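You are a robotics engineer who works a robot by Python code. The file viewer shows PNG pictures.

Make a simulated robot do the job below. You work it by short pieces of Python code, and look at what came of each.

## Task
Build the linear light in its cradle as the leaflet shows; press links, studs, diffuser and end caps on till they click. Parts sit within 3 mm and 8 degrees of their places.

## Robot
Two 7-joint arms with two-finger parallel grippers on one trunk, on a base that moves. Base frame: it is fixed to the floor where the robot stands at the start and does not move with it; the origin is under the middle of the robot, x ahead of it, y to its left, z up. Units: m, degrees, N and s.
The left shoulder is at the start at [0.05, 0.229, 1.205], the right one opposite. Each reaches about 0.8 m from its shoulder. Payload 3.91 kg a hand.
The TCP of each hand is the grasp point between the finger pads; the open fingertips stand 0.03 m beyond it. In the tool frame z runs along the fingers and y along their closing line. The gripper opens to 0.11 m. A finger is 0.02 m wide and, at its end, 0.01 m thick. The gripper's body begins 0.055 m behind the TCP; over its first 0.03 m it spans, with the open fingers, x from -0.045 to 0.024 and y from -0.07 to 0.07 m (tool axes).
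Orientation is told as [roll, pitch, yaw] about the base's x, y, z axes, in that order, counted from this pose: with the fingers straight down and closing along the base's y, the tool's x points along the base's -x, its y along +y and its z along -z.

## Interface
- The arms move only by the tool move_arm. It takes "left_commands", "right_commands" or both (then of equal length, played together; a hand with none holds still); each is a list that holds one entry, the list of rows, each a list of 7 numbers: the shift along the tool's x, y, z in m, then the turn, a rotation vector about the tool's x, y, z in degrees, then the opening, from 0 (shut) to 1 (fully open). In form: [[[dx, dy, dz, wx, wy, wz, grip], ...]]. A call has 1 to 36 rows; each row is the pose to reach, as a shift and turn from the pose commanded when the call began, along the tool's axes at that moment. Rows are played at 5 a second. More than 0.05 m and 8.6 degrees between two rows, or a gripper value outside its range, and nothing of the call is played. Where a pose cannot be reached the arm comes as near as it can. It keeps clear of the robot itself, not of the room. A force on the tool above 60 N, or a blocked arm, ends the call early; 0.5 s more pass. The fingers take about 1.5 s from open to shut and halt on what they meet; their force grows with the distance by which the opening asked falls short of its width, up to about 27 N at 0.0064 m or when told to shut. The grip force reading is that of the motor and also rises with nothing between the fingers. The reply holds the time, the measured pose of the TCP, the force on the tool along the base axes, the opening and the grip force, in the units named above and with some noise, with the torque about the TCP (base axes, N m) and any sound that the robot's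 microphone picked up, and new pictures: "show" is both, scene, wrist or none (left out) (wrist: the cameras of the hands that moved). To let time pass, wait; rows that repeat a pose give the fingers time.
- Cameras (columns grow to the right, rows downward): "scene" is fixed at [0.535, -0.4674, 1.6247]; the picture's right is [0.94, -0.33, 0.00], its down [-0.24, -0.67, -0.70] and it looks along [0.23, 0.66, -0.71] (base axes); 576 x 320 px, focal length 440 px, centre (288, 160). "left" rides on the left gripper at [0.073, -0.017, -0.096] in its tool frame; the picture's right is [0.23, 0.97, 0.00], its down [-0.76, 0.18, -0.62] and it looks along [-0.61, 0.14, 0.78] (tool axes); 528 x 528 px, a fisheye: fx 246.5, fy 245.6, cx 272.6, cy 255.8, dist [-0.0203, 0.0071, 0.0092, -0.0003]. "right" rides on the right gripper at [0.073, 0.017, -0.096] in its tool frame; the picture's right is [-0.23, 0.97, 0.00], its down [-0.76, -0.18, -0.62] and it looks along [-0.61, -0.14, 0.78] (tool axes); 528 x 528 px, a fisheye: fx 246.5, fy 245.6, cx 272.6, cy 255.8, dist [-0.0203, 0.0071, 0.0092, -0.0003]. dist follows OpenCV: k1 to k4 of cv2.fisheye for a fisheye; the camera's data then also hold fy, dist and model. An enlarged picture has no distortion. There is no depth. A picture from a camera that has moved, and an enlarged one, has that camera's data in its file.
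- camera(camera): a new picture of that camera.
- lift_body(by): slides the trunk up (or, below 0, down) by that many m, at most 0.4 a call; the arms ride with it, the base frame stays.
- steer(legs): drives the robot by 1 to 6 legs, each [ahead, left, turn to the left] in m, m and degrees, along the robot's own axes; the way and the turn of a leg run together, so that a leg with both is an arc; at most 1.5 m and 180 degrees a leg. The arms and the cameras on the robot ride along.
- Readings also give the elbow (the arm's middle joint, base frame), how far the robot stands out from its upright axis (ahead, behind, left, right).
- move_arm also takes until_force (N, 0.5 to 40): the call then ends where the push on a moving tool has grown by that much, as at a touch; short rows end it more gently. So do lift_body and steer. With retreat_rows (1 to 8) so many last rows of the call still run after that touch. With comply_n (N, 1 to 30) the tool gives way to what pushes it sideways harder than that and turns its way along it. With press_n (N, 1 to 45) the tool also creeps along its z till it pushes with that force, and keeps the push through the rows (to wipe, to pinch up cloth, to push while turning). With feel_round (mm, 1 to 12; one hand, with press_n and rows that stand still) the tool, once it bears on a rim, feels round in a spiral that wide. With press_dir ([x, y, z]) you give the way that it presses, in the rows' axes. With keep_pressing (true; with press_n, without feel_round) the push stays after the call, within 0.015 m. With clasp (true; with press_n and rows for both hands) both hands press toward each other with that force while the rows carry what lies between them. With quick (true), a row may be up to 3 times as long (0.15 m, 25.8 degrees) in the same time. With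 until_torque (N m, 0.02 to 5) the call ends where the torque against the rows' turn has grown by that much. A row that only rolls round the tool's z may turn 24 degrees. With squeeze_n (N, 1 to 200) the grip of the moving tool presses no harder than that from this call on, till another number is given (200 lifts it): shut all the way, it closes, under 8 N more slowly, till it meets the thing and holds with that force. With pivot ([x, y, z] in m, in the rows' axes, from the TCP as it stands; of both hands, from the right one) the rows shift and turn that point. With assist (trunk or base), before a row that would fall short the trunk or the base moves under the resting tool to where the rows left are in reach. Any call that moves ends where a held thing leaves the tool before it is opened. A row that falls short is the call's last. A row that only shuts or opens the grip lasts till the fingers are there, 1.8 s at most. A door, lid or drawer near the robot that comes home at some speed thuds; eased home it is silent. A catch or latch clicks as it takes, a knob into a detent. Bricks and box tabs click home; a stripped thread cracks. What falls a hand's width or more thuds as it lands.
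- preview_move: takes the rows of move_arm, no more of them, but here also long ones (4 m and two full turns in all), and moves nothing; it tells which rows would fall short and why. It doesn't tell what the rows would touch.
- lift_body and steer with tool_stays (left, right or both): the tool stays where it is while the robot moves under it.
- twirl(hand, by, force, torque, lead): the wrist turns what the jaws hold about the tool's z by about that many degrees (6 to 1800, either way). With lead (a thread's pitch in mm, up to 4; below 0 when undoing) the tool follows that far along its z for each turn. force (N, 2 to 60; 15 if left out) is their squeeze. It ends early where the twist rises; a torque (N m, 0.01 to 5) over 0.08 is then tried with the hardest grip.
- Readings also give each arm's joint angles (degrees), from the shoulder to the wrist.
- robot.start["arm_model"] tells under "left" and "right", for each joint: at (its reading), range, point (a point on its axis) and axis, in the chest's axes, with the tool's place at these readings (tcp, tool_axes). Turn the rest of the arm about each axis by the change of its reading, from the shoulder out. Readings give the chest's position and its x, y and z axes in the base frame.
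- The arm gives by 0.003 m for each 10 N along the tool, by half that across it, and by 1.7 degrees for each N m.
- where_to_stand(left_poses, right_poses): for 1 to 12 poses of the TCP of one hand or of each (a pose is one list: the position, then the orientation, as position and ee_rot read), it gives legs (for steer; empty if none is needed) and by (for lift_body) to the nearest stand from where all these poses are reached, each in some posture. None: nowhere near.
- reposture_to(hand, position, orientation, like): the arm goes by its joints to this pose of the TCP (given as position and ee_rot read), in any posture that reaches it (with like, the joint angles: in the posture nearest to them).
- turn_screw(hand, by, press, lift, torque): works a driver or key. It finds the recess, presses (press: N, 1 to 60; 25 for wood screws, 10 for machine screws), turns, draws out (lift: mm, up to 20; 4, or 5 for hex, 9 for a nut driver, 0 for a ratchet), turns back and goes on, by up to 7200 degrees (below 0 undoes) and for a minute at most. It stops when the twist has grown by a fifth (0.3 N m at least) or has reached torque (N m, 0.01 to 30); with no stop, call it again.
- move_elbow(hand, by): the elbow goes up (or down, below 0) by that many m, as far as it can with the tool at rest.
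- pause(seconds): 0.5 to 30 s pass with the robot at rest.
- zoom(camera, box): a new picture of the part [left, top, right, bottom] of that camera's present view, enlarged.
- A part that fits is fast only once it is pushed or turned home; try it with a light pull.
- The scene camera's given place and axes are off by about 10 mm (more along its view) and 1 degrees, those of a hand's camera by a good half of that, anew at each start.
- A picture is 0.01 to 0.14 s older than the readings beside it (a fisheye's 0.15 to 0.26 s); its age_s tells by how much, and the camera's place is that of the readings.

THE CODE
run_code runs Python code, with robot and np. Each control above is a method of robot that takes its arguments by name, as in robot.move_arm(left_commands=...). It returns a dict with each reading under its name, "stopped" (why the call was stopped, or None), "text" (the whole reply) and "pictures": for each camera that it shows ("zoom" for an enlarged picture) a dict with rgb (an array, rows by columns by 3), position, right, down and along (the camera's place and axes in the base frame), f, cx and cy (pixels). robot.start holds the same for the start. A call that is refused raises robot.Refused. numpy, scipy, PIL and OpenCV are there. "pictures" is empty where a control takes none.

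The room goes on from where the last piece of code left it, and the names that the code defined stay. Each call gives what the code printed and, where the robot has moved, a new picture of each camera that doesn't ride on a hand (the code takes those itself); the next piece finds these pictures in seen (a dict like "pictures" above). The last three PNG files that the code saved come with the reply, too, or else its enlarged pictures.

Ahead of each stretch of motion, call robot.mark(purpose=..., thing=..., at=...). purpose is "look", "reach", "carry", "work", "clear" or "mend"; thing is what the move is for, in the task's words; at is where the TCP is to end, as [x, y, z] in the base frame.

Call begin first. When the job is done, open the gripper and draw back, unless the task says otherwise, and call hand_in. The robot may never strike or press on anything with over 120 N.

Request:
begin()

```text
The code runs in /workdir/runs/start0.
t: 0.0
left_position: [0.4052, 0.2438, 1.0612]
left_ee_rot: [0.0, 0.0, 0.1]
left_wrist_force: [0.1, -0.5, 0.3]
left_torque: [-0.01, -0.05, -0.01]
left_opening: 0.1104
left_grip_force: 0.1
left_joint angles: [96.3, 58.8, -88.8, 115.7, -84.2, 94.5, -122.8]
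left_elbow: [0.2246, 0.4828, 1.2265]
right_position: [0.4097, -0.0703, 1.0556]
right_ee_rot: [0.0, 0.0, 0.0]
right_wrist_force: [0.0, -0.2, 0.7]
right_torque: [0.01, 0.01, 0.02]
right_opening: 0.1101
right_grip_force: 0.3
right_joint angles: [75.2, 24.4, -65.3, 106.8, -98.2, 111.3, -102.1]
right_elbow: [0.3304, -0.343, 1.1367]
trunk travel left (down, up): [-0.425, 0.078]
robot x, y, heading: [0.001, -0.002, -0.0]
stands out: [0.456, 0.295, 0.545, 0.406]
chest position: [-0.0002, 0.0014, 1.2052]
chest axes: [[1.0, 0.0, 0.0], [0.0, 1.0, 0.0], [0.0, 0.0, 1.0]]
at 0 s; pictures: scene
```

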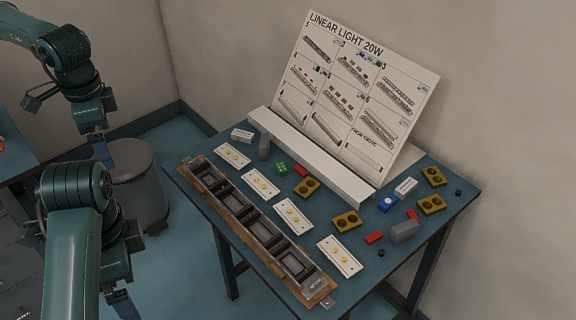

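```python
from PIL import Image
import json
def save(p,name,scale=1):
    im=Image.fromarray(np.asarray(p['rgb']).astype(np.uint8))
    if scale!=1: im=im.resize((int(im.width*scale),int(im.height*scale)),Image.LANCZOS)
    im.save(name)
print(robot.start.keys())
print({k:v for k,v in robot.start['pictures']['scene'].items() if k!='rgb'})
r=robot.zoom(camera='scene',box=[265,5,445,195]); p=r['pictures']['zoom']; print(p['rgb'].shape,{k:v for k,v in p.items() if k!='rgb'}); save(p,'z1.png',2)
r=robot.zoom(camera='scene',box=[160,100,480,320]); p=r['pictures']['zoom']; print(p['rgb'].shape); save(p,'z2.png',2)
```

```text
dict_keys(['stopped', 'text', 't', 'left_position', 'left_ee_rot', 'left_wrist_force', 'left_torque', 'left_opening', 'left_grip_force', 'left_joint angles', 'left_elbow', 'right_position', 'right_ee_rot', 'right_wrist_force', 'right_torque', 'right_opening', 'right_grip_force', 'right_joint angles', 'right_elbow', 'trunk travel left (down, up)', 'robot x, y, heading', 'stands out', 'chest position', 'chest axes', 'pictures', 'arm_model'])
{'position': array([ 0.535 , -0.4674,  1.6247]), 'right': array([ 0.9425, -0.3343,  0.    ]), 'down': array([-0.2381, -0.6714, -0.7018]), 'along': array([ 0.2346,  0.6614, -0.7124]), 'f': 439.6, 'cx': 288.0, 'cy': 160.0, 'age_s': 0.037}
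(320, 576, 3) {'position': array([ 0.535 , -0.4674,  1.6247]), 'right': array([ 0.9425, -0.3343,  0.    ]), 'down': array([-0.2381, -0.6714, -0.7018]), 'along': array([ 0.2346,  0.6614, -0.7124]), 'f': 740.4, 'cx': 175.2, 'cy': 261.1, 'age_s': 0.037}
(320, 576, 3)
at 0 s; pictures: z1.png, z2.png
```

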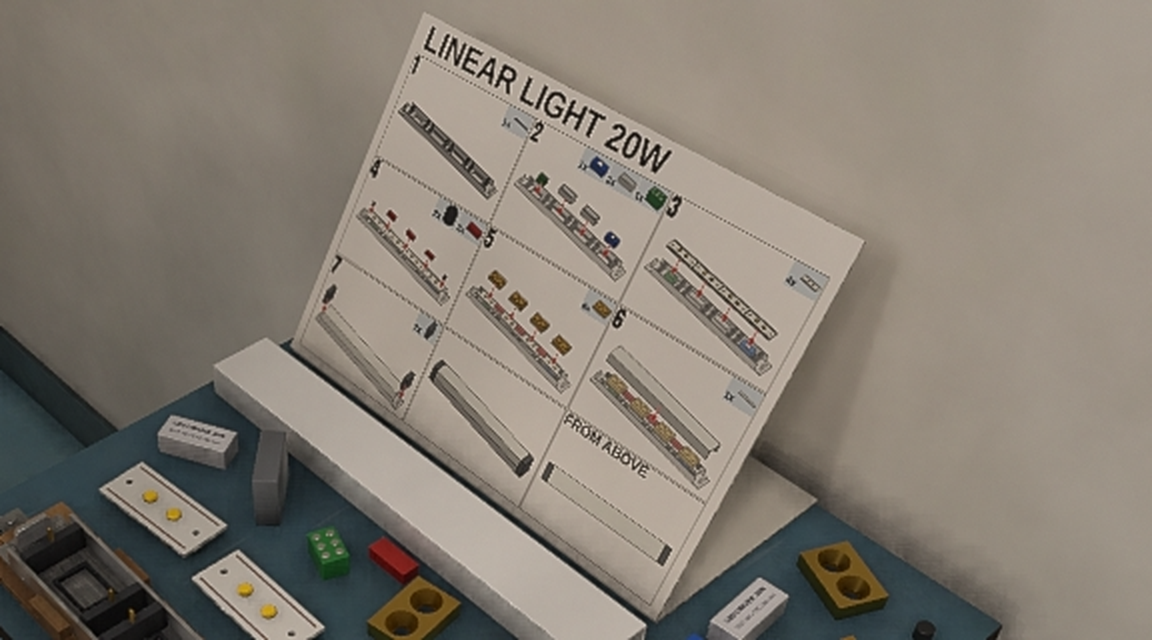

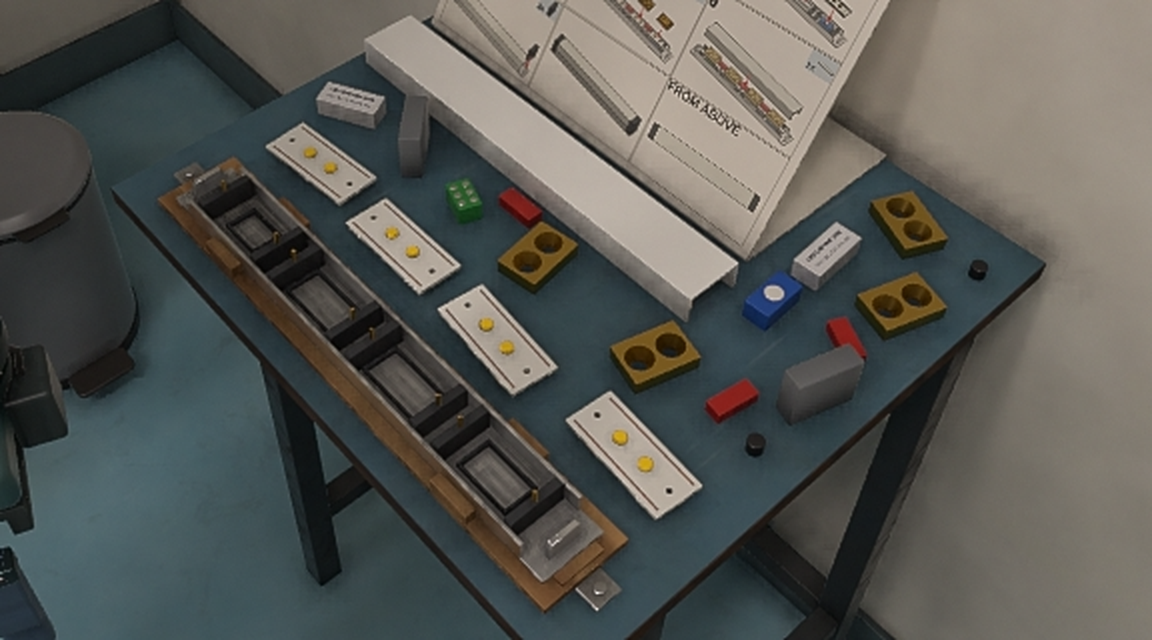

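```python
def Z(box,name,cam='scene',s=2):
    r=robot.zoom(camera=cam,box=box); p=r['pictures']['zoom']; save(p,name,s); return p
Z([290,20,380,70],'z1.png'); Z([285,58,375,108],'z2.png'); Z([345,55,435,105],'z3.png')
```

```text
at 0 s; pictures: z1.png, z2.png, z3.png
```

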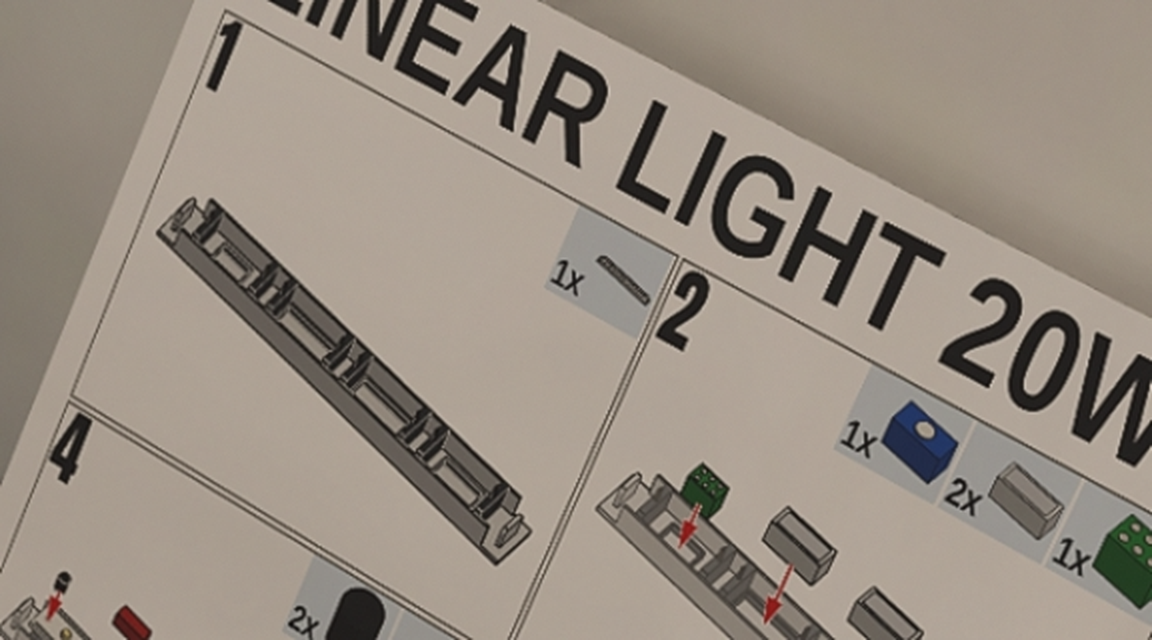

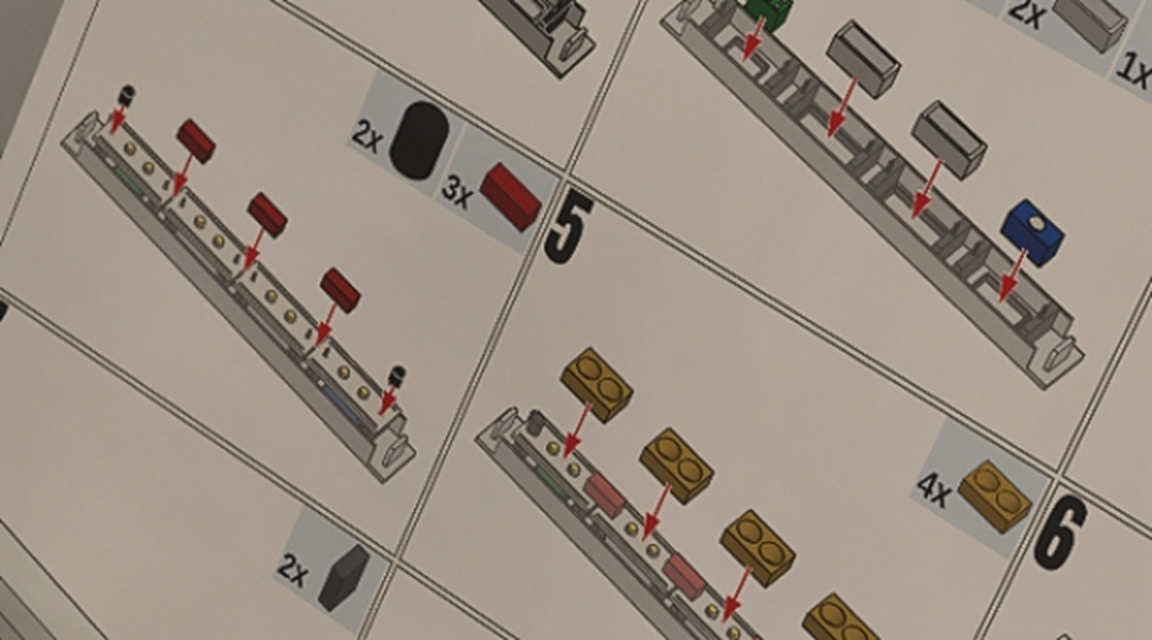

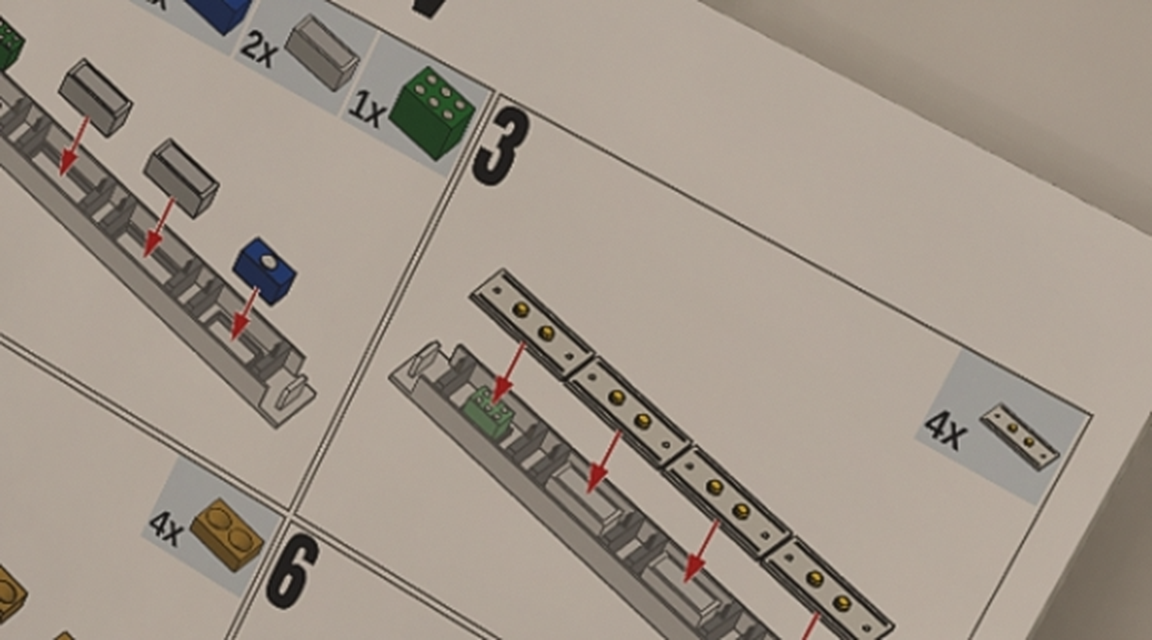

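```python
Z([335,95,425,150],'z1.png'); Z([268,78,358,133],'z2.png'); Z([300,110,400,190],'z3.png')
```

```text
at 0 s; pictures: z1.png, z2.png, z3.png
```

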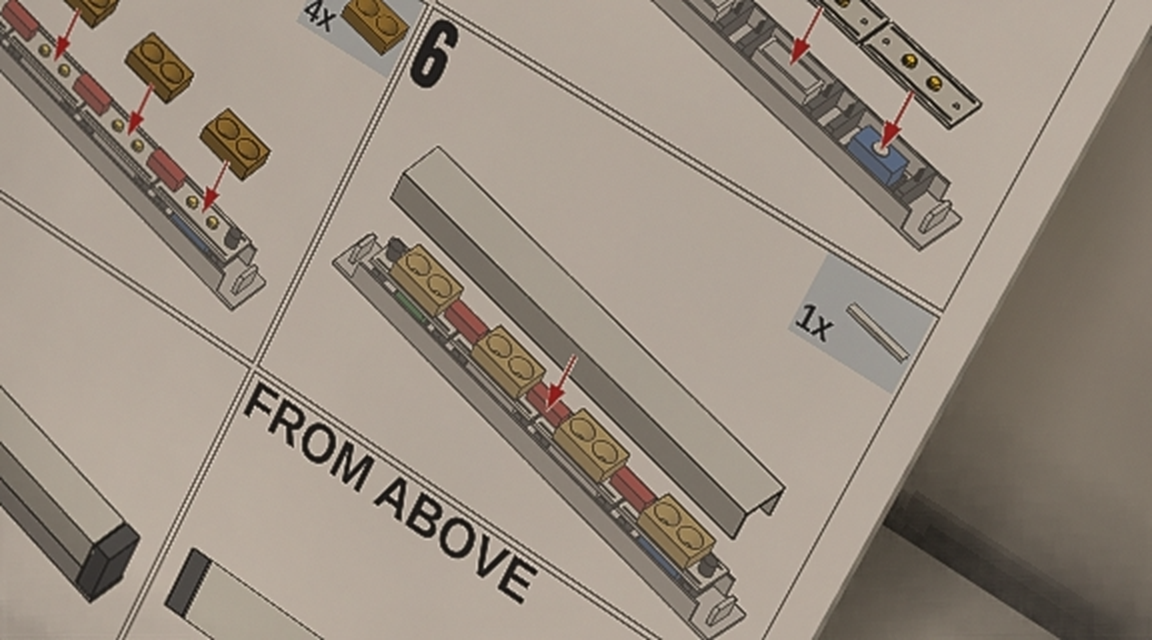

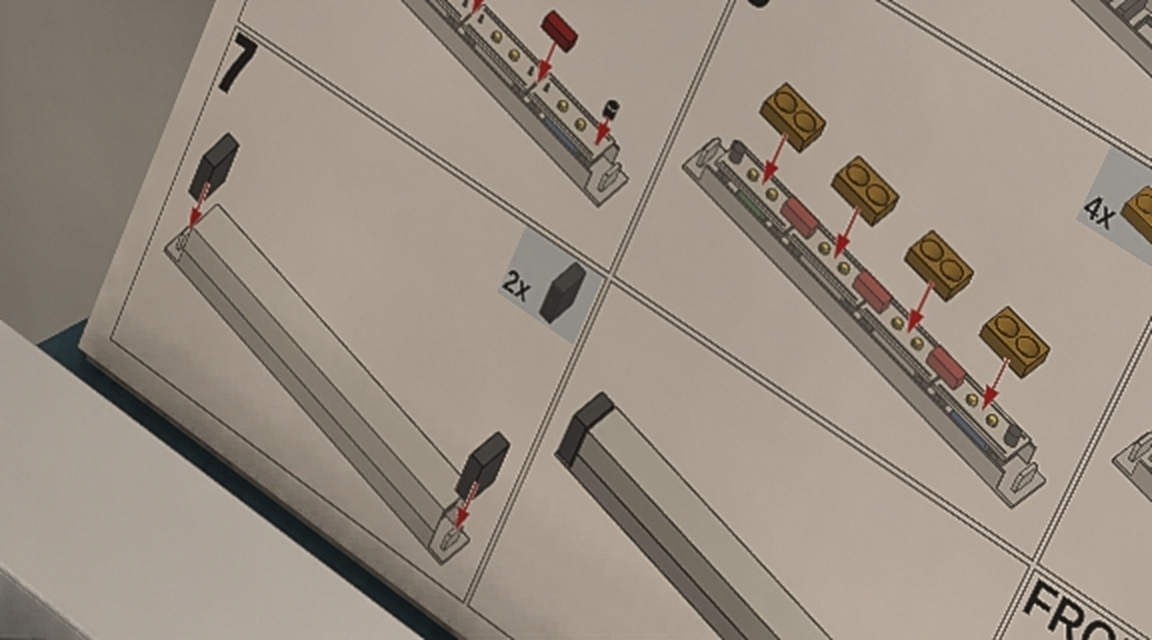

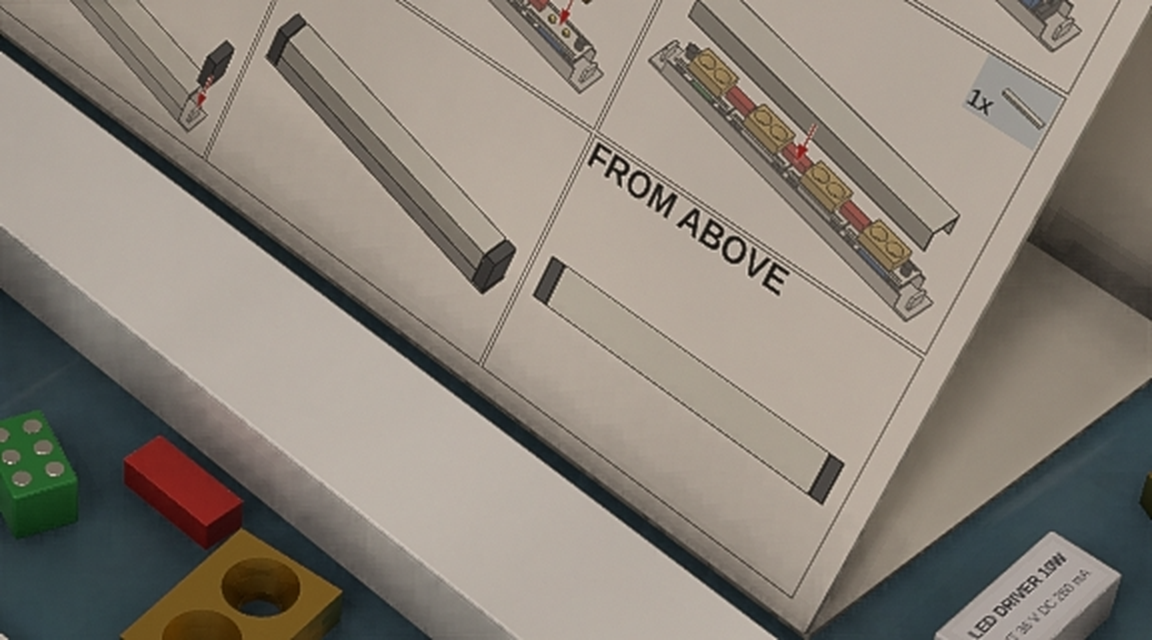

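```python
Z([165,145,261,198],'z1.png'); Z([205,185,301,238],'z2.png'); Z([245,238,371,308],'z3.png')
```

```text
at 0 s; pictures: z1.png, z2.png, z3.png
```

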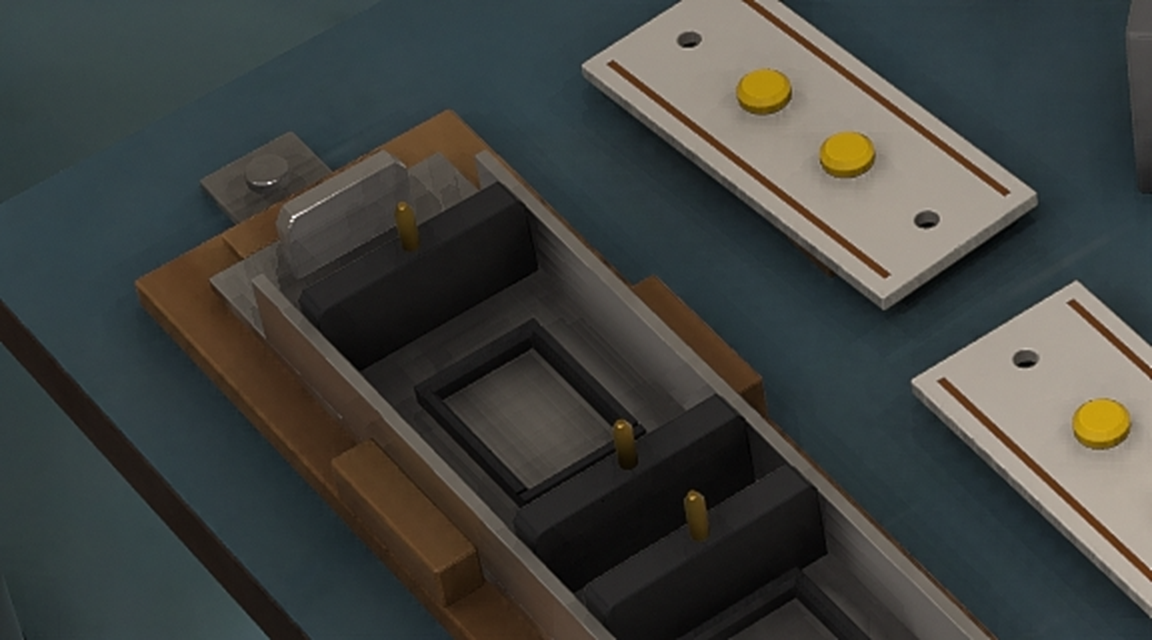

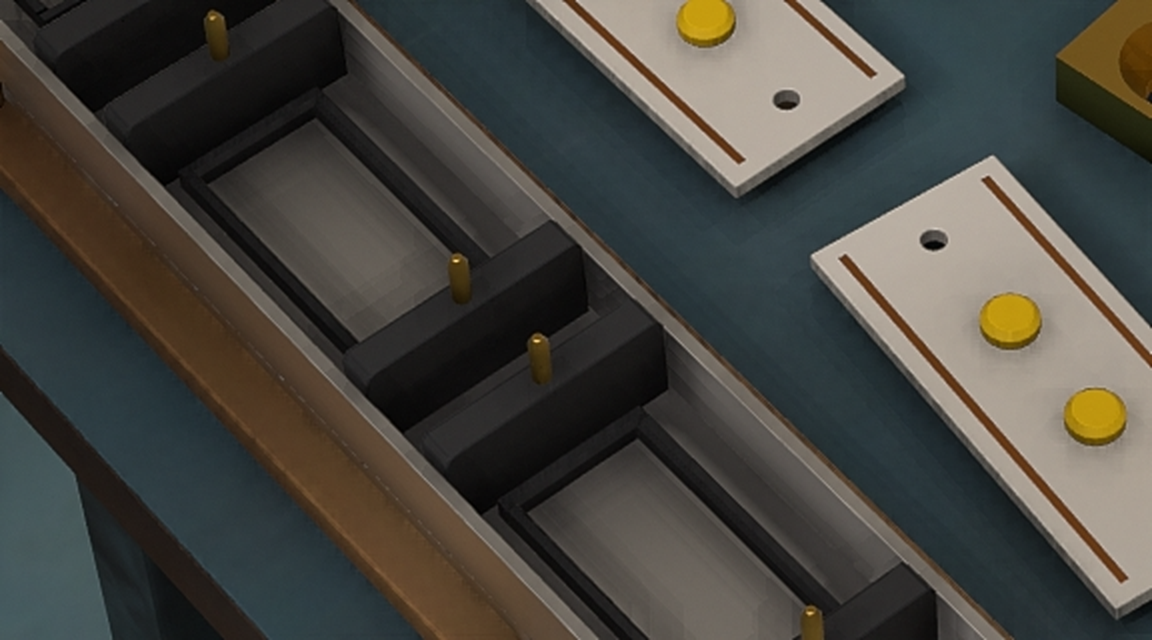

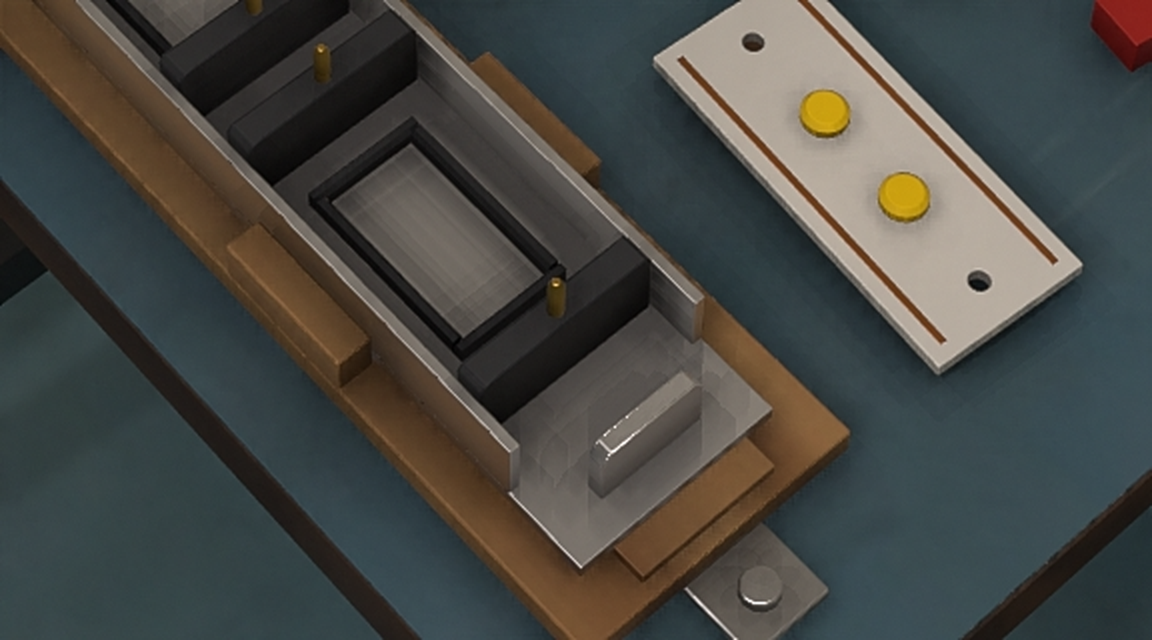

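```python
Z([205,110,331,180],'z1.png'); Z([255,155,381,225],'z2.png'); Z([320,160,490,265],'z3.png')
```

```text
at 0 s; pictures: z1.png, z2.png, z3.png
```

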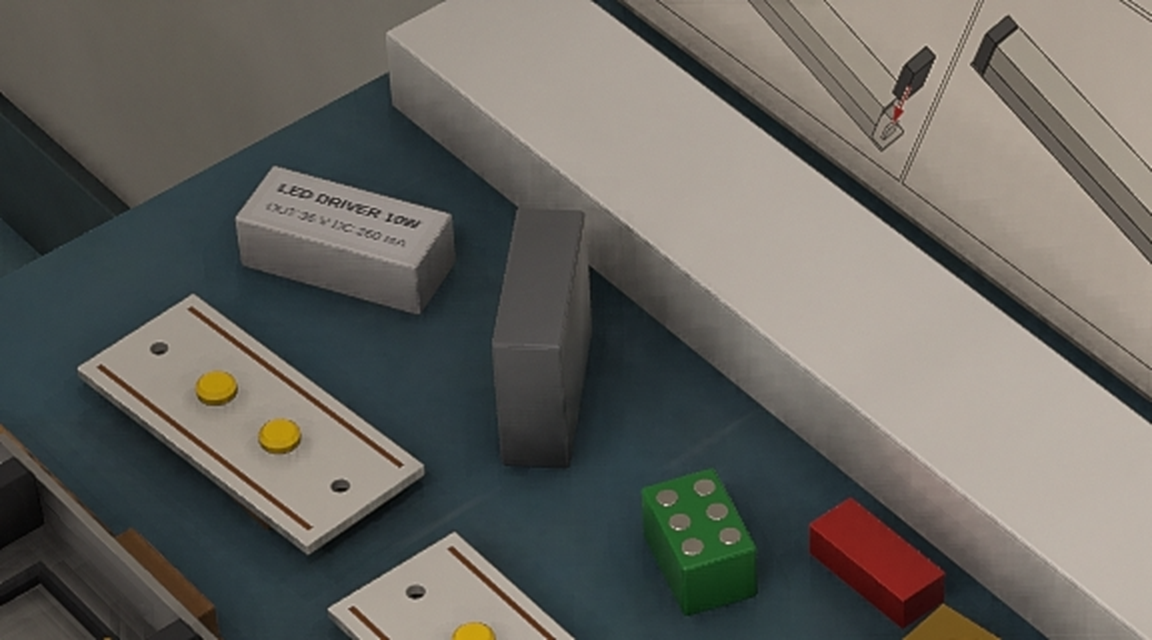

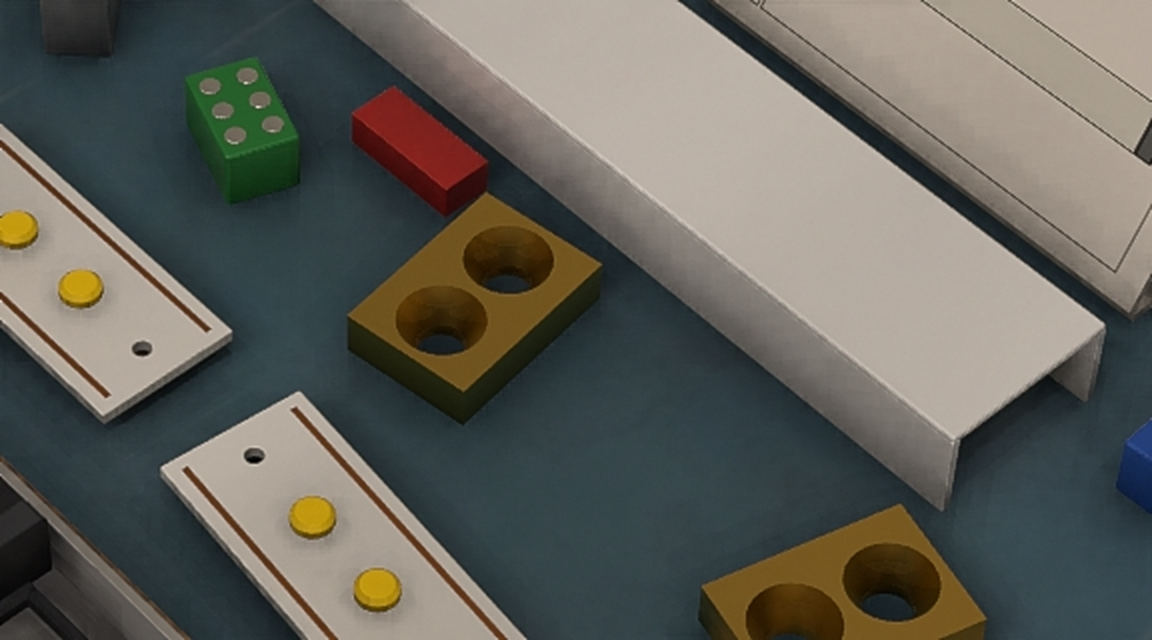

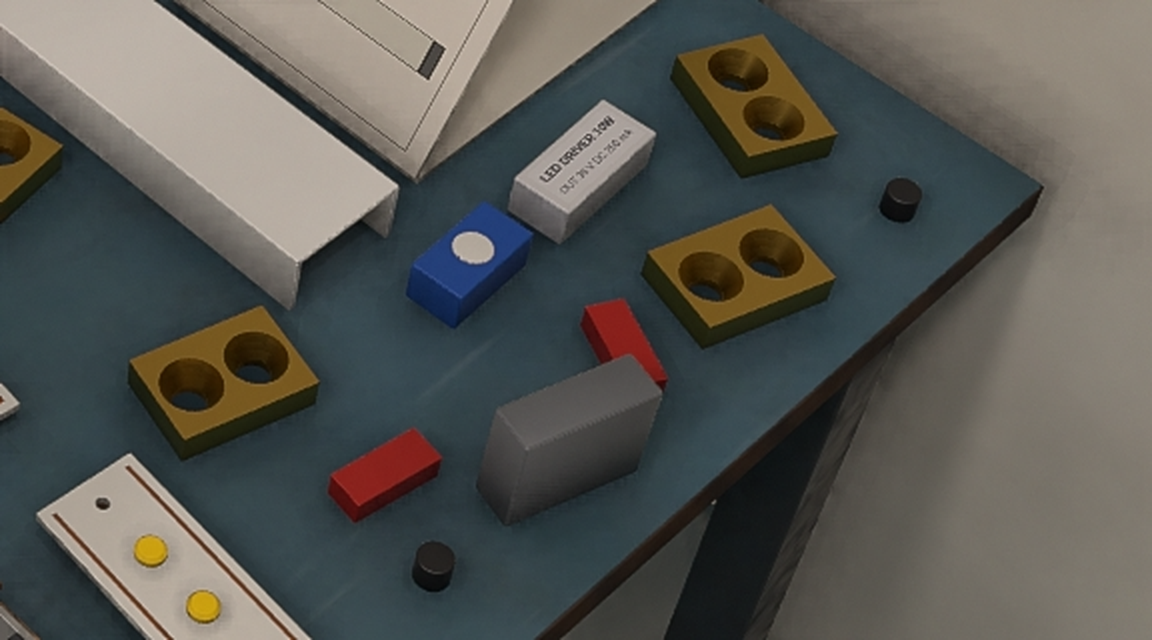

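```python
P={}
for c in ['left','right']:
    r=robot.camera(camera=c); p=r['pictures'][c]; P[c+'0']=p; save(p,c+'.png',2); print({k:v for k,v in p.items() if k!='rgb'})
print(json.dumps(robot.start['arm_model'],default=lambda x:np.asarray(x).tolist()))
```

```text
{'position': array([0.3331, 0.2267, 1.1563]), 'right': array([-2.303e-01,  9.731e-01, -5.000e-04]), 'down': array([0.7602, 0.1802, 0.6242]), 'along': array([ 0.6075,  0.1433, -0.7813]), 'f': 246.5, 'cx': 272.6, 'cy': 255.8, 'fy': 245.6, 'dist': array([-0.0203,  0.0071,  0.0092, -0.0003]), 'model': 'fisheye', 'age_s': 0.193}
{'position': array([ 0.338 , -0.0533,  1.1514]), 'right': array([2.286e-01, 9.735e-01, 6.000e-04]), 'down': array([ 0.7604, -0.1789,  0.6243]), 'along': array([ 0.6078, -0.1423, -0.7812]), 'f': 246.5, 'cx': 272.6, 'cy': 255.8, 'fy': 245.6, 'dist': array([-0.0203,  0.0071,  0.0092, -0.0003]), 'model': 'fisheye', 'age_s': 0.253}
{"left": {"at": [96.31, 58.83, -88.79, 115.71, -84.19, 94.53, -122.77], "range": [[-66.0, 170.0], [-23.0, 147.0], [-147.0, 147.0], [2.0, 144.0], [-164.0, 164.0], [-115.0, 115.0], [-172.0, 172.0]], "point": [[0.05, 0.1646, 0.0], [0.05, 0.229, 0.0], [0.0978, 0.3086, 0.0053], [0.2264, 0.4839, 0.0199], [0.295, 0.4144, 0.0295], [0.4053, 0.2436, 0.0456], [0.4053, 0.2436, -0.0094]], "axis": [[0.0, -1.0, 0.0], [-0.1098, 0.0, 0.994], [-0.5144, -0.8557, -0.0568], [0.1278, -0.0109, -0.9917], [-0.5408, 0.8374, -0.0789], [0.8401, 0.5425, 0.0001], [-0.0001, -0.0001, 1.0]], "slides": [false, false, false, false, false, false, false], "tcp": [0.4053, 0.2436, -0.1444], "tool_axes": [[-1.0, -0.0014, -0.0001], [-0.0014, 1.0, 0.0001], [0.0001, 0.0001, -1.0]]}, "right": {"at": [75.18, 24.44, -65.26, 106.81, -98.24, 111.26, -102.11], "range": [[-66.0, 170.0], [-23.0, 147.0], [-147.0, 147.0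], [2.0, 144.0], [-164.0, 164.0], [-115.0, 115.0], [-172.0, 172.0]], "point": [[0.05, -0.1646, 0.0], [0.05, -0.229, 0.0], [0.1319, -0.2675, -0.0217], [0.3322, -0.3407, -0.066], [0.3706, -0.2564, -0.0339], [0.4105, -0.0705, 0.0401], [0.4105, -0.0705, -0.0149]], "axis": [[0.0, -1.0, 0.0], [-0.2557, 0.0, -0.9668], [0.8801, -0.4137, -0.2328], [0.0649, -0.381, 0.9223], [0.1956, 0.9112, 0.3627], [-0.9777, 0.2099, 0.0001], [-0.0001, 0.0001, -1.0]], "slides": [false, false, false, false, false, false, false], "tcp": [0.4105, -0.0705, -0.1499], "tool_axes": [[-1.0, 0.0001, 0.0001], [0.0001, 1.0, 0.0001], [-0.0001, 0.0001, -1.0]]}}
at 0 s; pictures: left.png, right.png
```

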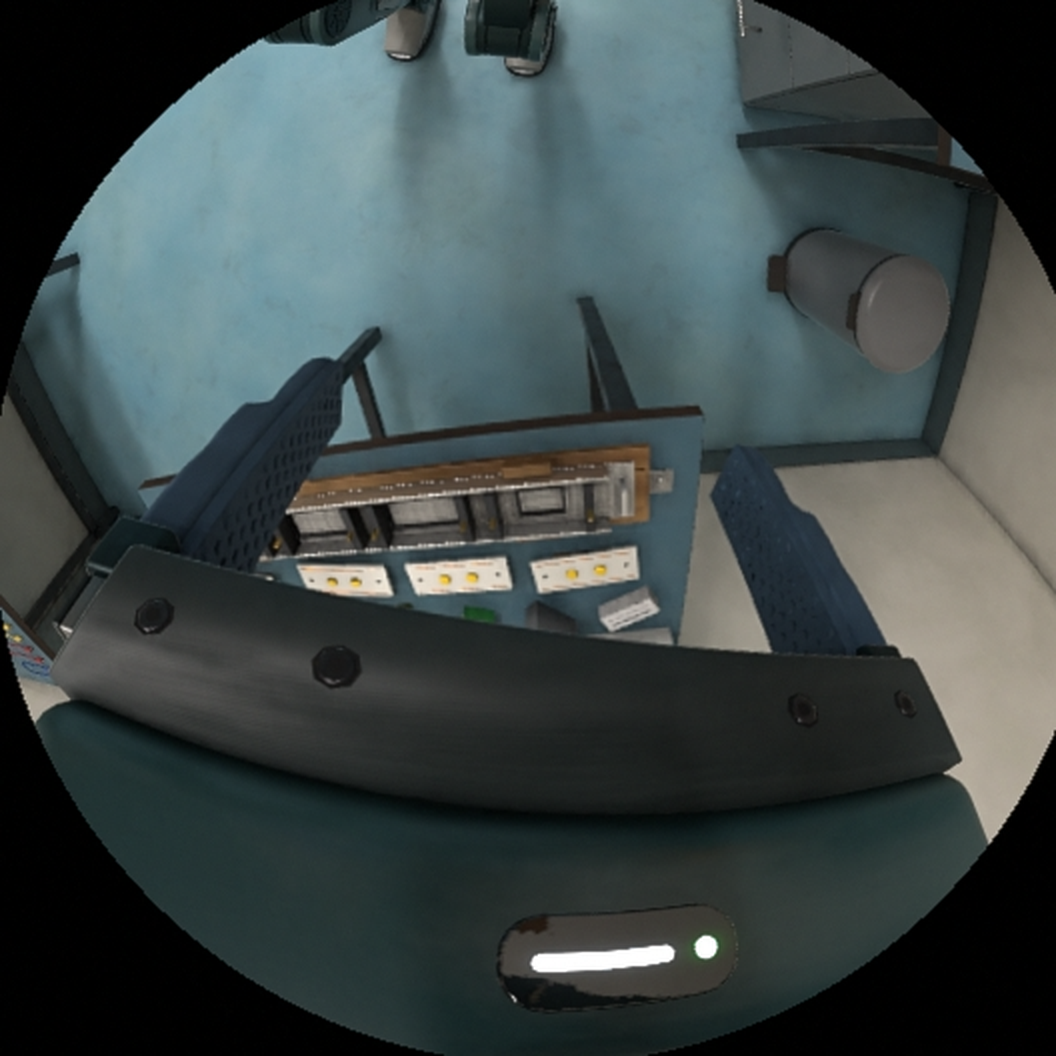

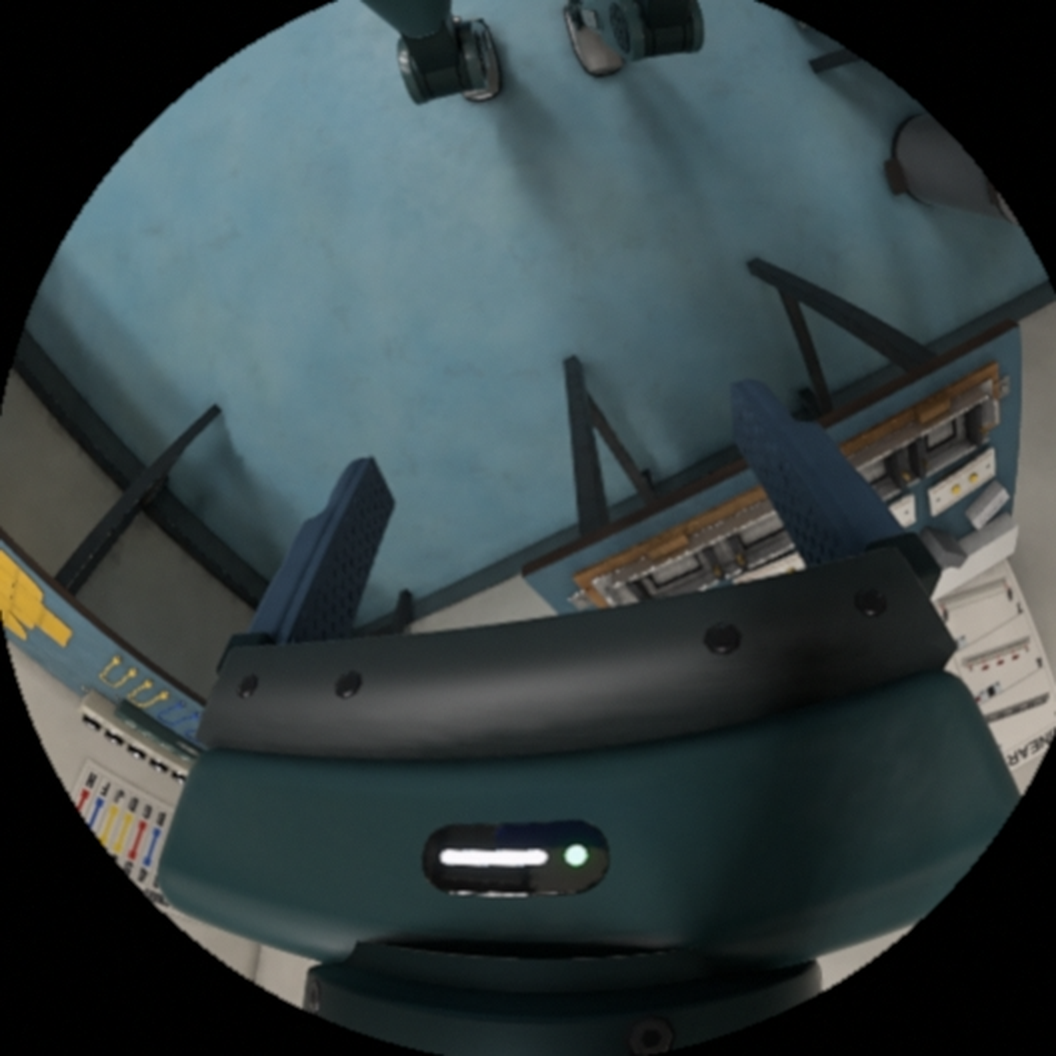

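```python
import cv2
from scipy.spatial.transform import Rotation as Rot
from scipy.optimize import least_squares
np.set_printoptions(precision=4,suppress=True,linewidth=160)
def camR(p):
    R=np.array([p['right'],p['down'],p['along']],float).T
    U,_,Vt=np.linalg.svd(R); return U@Vt
def ray(p,u,v):
    fy=p.get('fy',p['f'])
    x=(u-p['cx'])/p['f']; y=(v-p['cy'])/fy
    if p.get('model')=='fisheye':
        td=np.hypot(x,y); k=p['dist']; t=td
        for _ in range(20):
            t=td/(1+k[0]*t**2+k[1]*t**4+k[2]*t**6+k[3]*t**8)
        d=np.array([x/td*np.sin(t),y/td*np.sin(t),np.cos(t)]) if td>1e-9 else np.array([0,0,1.])
    else: d=np.array([x,y,1.])
    d=camR(p)@d; return np.array(p['position'],float),d/np.linalg.norm(d)
def proj(p,X):
    X=np.atleast_2d(np.array(X,float)); c=(X-p['position'])@camR(p)
    fy=p.get('fy',p['f'])
    if p.get('model')=='fisheye':
        r=np.hypot(c[:,0],c[:,1]); t=np.arctan2(r,c[:,2]); k=p['dist']
        td=t*(1+k[0]*t**2+k[1]*t**4+k[2]*t**6+k[3]*t**8)
        x=c[:,0]/r*td; y=c[:,1]/r*td
    else: x=c[:,0]/c[:,2]; y=c[:,1]/c[:,2]
    return np.stack([p['cx']+p['f']*x,p['cy']+fy*y],1)
def onz(p,u,v,z):
    o,d=ray(p,u,v); return o+d*(z-o[2])/d[2]
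def tri(rays):
    A=np.zeros((3,3)); b=np.zeros(3)
    for o,d in rays:
        M=np.eye(3)-np.outer(d,d); A+=M; b+=M@o
    X=np.linalg.solve(A,b)
    return X,[float(np.linalg.norm(np.cross(X-o,d))) for o,d in rays]
P['L1']=Z([190,210,350,330],'z1.png','left',2); print({k:v for k,v in P['L1'].items() if k!='rgb'},P['L1']['rgb'].shape)
P['R1']=Z([400,160,520,280],'z2.png','right',2)
P['R2']=Z([270,230,400,320],'z3.png','right',2)
```

```text
{'position': array([0.3331, 0.2267, 1.1563]), 'right': array([-0.2303,  0.9731, -0.0005]), 'down': array([0.7602, 0.1802, 0.6242]), 'along': array([ 0.6075,  0.1433, -0.7813]), 'f': 755.8, 'cx': 273.1, 'cy': 215.2, 'age_s': 0.193} (528, 528, 3)
at 0 s; pictures: z1.png, z2.png, z3.png
```

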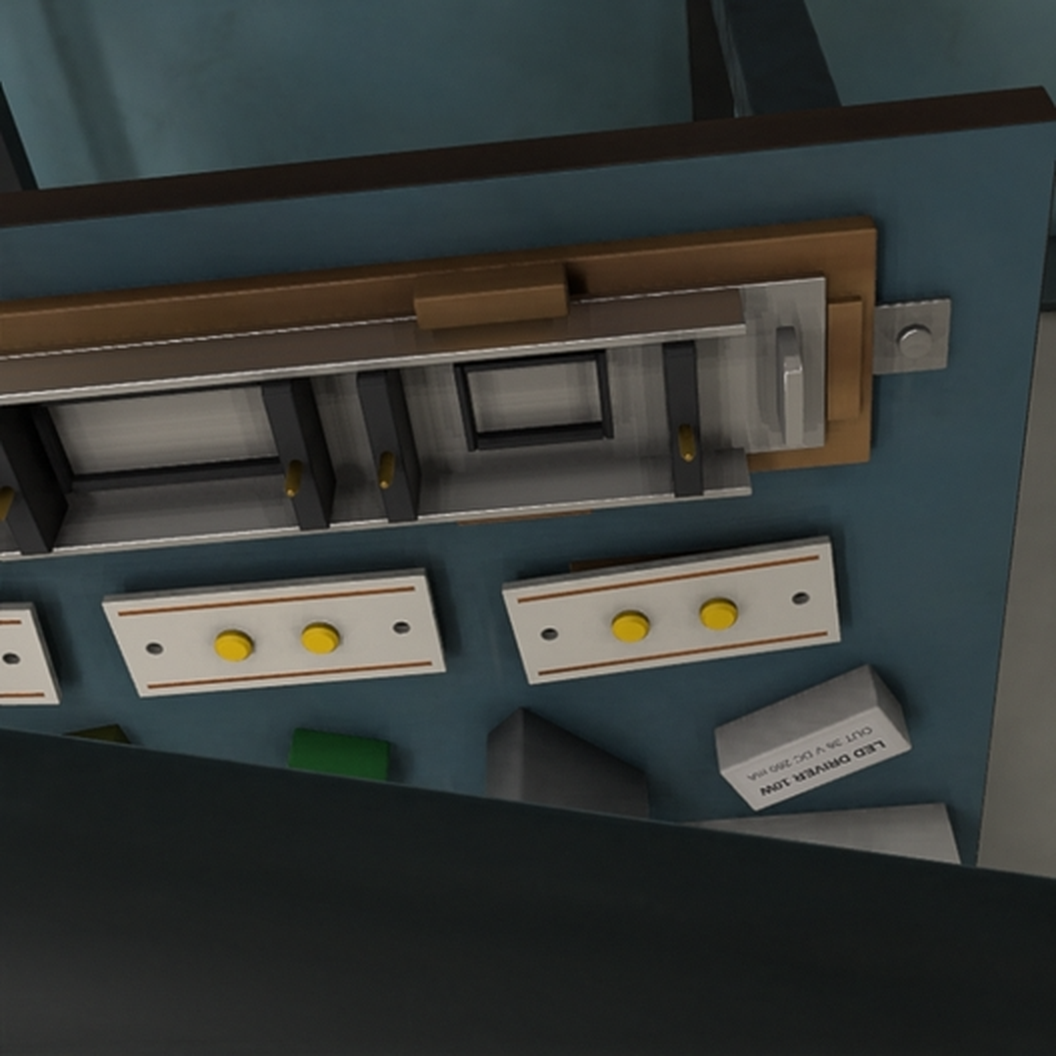

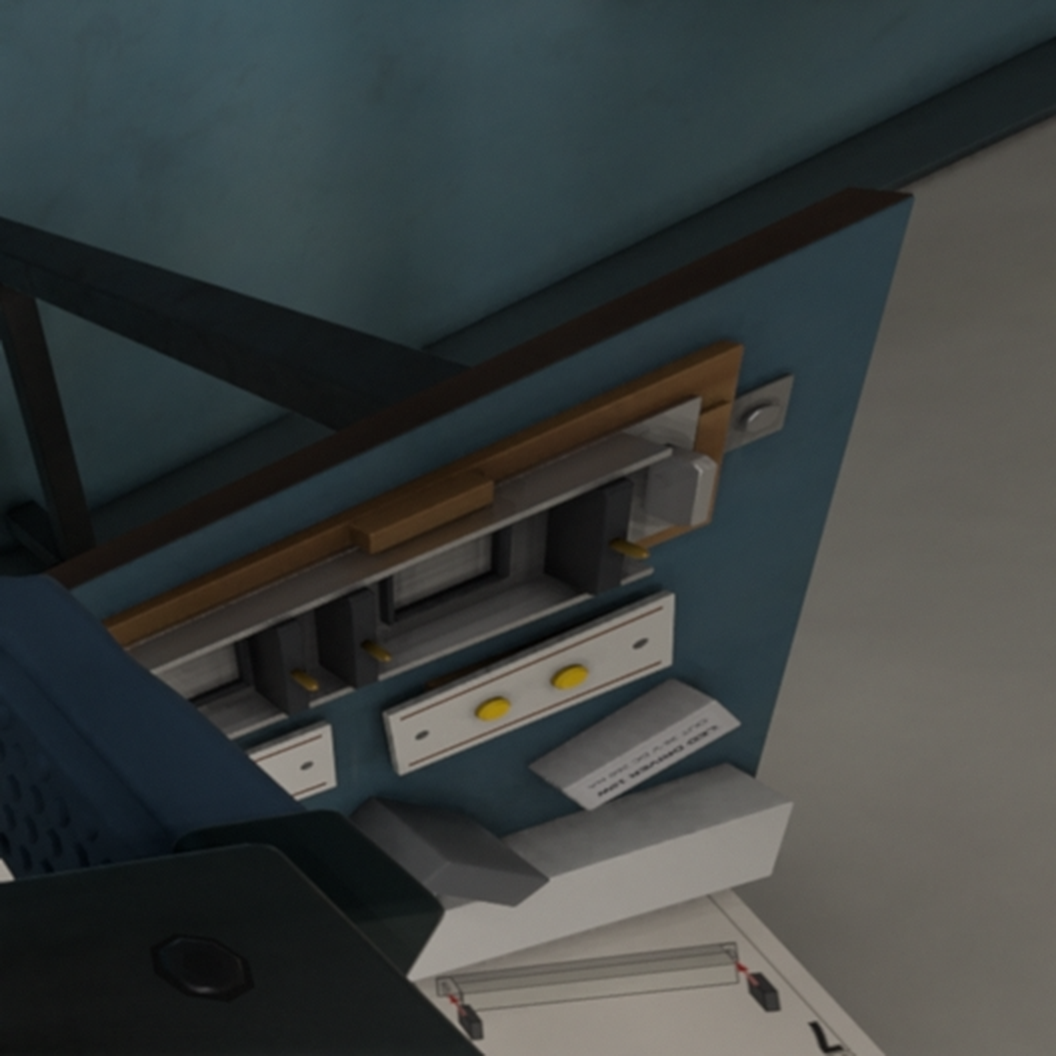

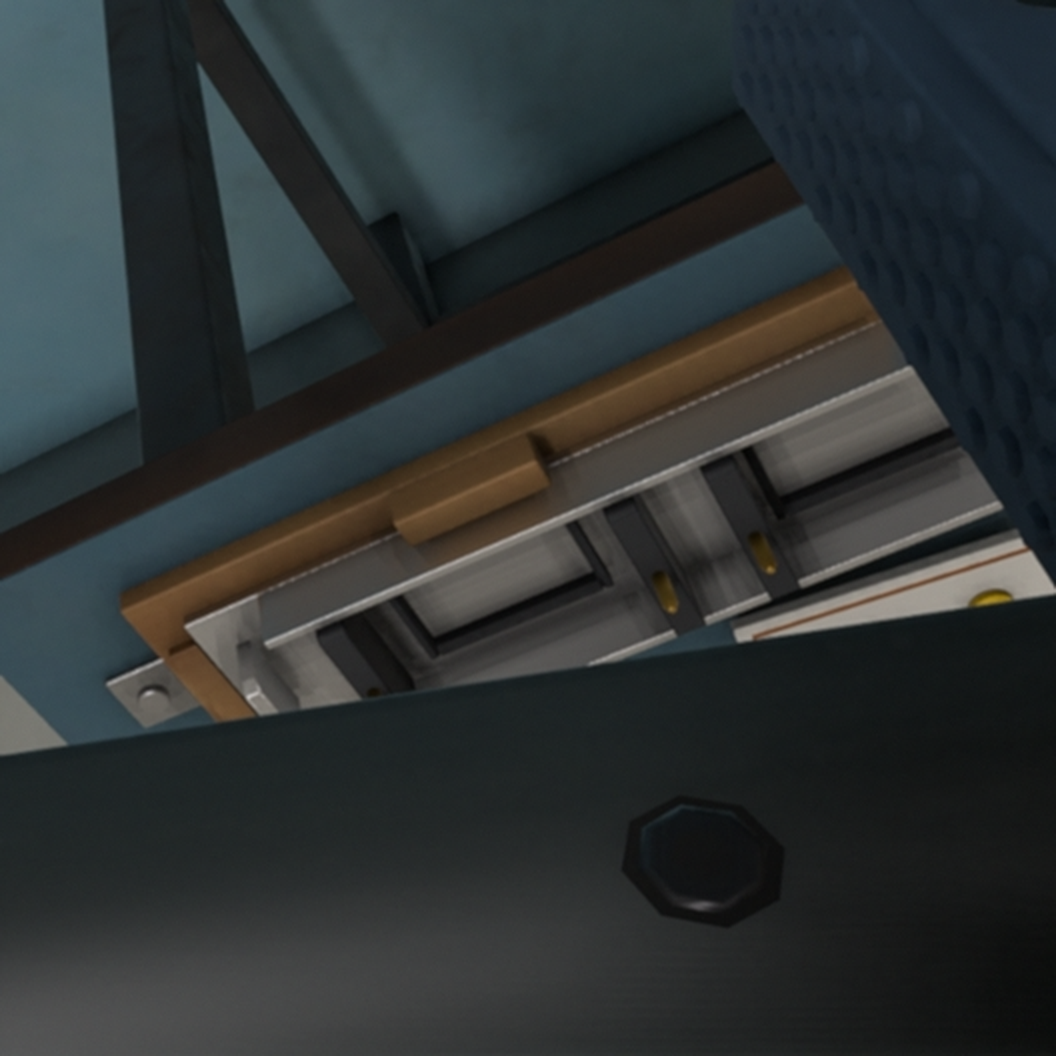

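```python
def zq(box,cam='scene'):
    return robot.zoom(camera=cam,box=box)['pictures']['zoom']
P['S1']=zq([165,145,261,198]); P['S2']=zq([205,185,301,238]); P['S3']=zq([245,238,371,308])
P['S4']=zq([205,110,331,180]); P['S5']=zq([255,155,381,225]); P['S6']=zq([320,160,490,265]); P['S0']=zq([160,100,480,320])
obs={
'hole1a':{'S1':(689,40),'L1':(800,598),'R1':(641,644)},
'hole1b':{'S1':(926,219),'L1':(549,633),'R1':(421,735)},
'hole2a':{'S1':(1026,359),'L1':(402,627),'R1':(307,765)},
'hole2b':{'S2':(786,99),'L1':(154,648)},
'hole3a':{'S2':(933,240),'L1':(11,658)},
'pin1':{'S1':(403,204),'L1':(688,459),'R1':(646,554)},
'pin2':{'S1':(622,422),'L1':(384,486),'R1':(388,658)},
'pin3':{'S1':(694,493),'L1':(291,494),'R1':(316,687)},
'pin6':{'S2':(812,608),'R2':(771,571)},
'pin7':{'S3':(321,45),'R2':(672,611)},
'boltL':{'S1':(266,171),'L1':(915,342),'R1':(762,418)},
'boltR':{'S3':(761,584),'R2':(153,699)},
'cradleNL':{'S1':(136,285),'L1':(877,229),'R1':(743,347)},
'houseNL':{'S1':(210,275),'L1':(825,279),'R1':(700,399)},
'houseNR':{'S3':(581,566),'R2':(187,626)},
'tableNL':{'S0':(112,190),'R1':(913,197)},
}
for k,o in obs.items():
    X,e=tri([ray(P[c],u/2,v/2) for c,(u,v) in o.items()]); print(k,X,np.array(e)*1000)
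    if 'L1' in o and 'R1' in o: print('     LR',tri([ray(P[c],o[c][0]/2,o[c][1]/2) for c in ['L1','R1']]))
```

```text
hole1a [0.6514 0.3864 0.8123] [1.2296 2.3864 1.5775]
     LR (array([0.6477, 0.3835, 0.8155]), [0.0015134293096128741, 0.0015134293096130274])
hole1b [0.6849 0.3127 0.8135] [2.6679 3.3187 1.8376]
     LR (array([0.6783, 0.3089, 0.8182]), [0.0011279046777069644, 0.0011279046777067606])
hole2a [0.6929 0.2661 0.8138] [3.3346 3.8557 2.8201]
     LR (array([0.684 , 0.2623, 0.8202]), [0.0008625619358458895, 0.0008625619358461269])
hole2b [0.7212 0.1879 0.8158] [4.4238 4.4238]
hole3a [0.7363 0.1427 0.8169] [4.9957 4.9957]
pin1 [0.5789 0.3251 0.8444] [1.8178 2.4292 1.9684]
     LR (array([0.5748, 0.3222, 0.8484]), [0.0011771087303906395, 0.0011771087303905164])
pin2 [0.6062 0.2481 0.8463] [3.2227 3.5947 2.8874]
     LR (array([0.5994, 0.245 , 0.852 ]), [0.0010393909798292356, 0.0010393909798292497])
pin3 [0.6147 0.2243 0.8469] [3.77   4.0806 3.3123]
     LR (array([0.6067, 0.2213, 0.8533]), [0.0010029555696824733, 0.0010029555696826526])
pin6 [0.6865 0.0579 0.8399] [0.2421 0.2421]
pin7 [0.6951 0.0339 0.8405] [0.5793 0.5793]
boltL [0.5558 0.3883 0.8026] [1.2018 3.0385 2.6001]
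     LR (array([0.553 , 0.3858, 0.8062]), [0.002519777574081867, 0.002519777574081839])
boltR [ 0.748  -0.1056  0.7991] [2.5399 2.5399]
cradleNL [0.5231 0.3634 0.8037] [1.7187 3.7181 3.7029]
     LR (array([0.5205, 0.3611, 0.8081]), [0.0033596858707626584, 0.003359685870762434])
houseNL [0.5383 0.3538 0.8092] [1.4737 3.6942 2.6955]
     LR (array([0.5354, 0.3512, 0.8128]), [0.0028944264071386803, 0.0028944264071388234])
houseNR [ 0.7118 -0.0902  0.8047] [1.5684 1.5684]
tableNL [0.4865 0.3926 0.8018] [2.5199 2.5199]
at 0 s; pictures: 025_zoom.png, 026_zoom.png, 027_zoom.png
```

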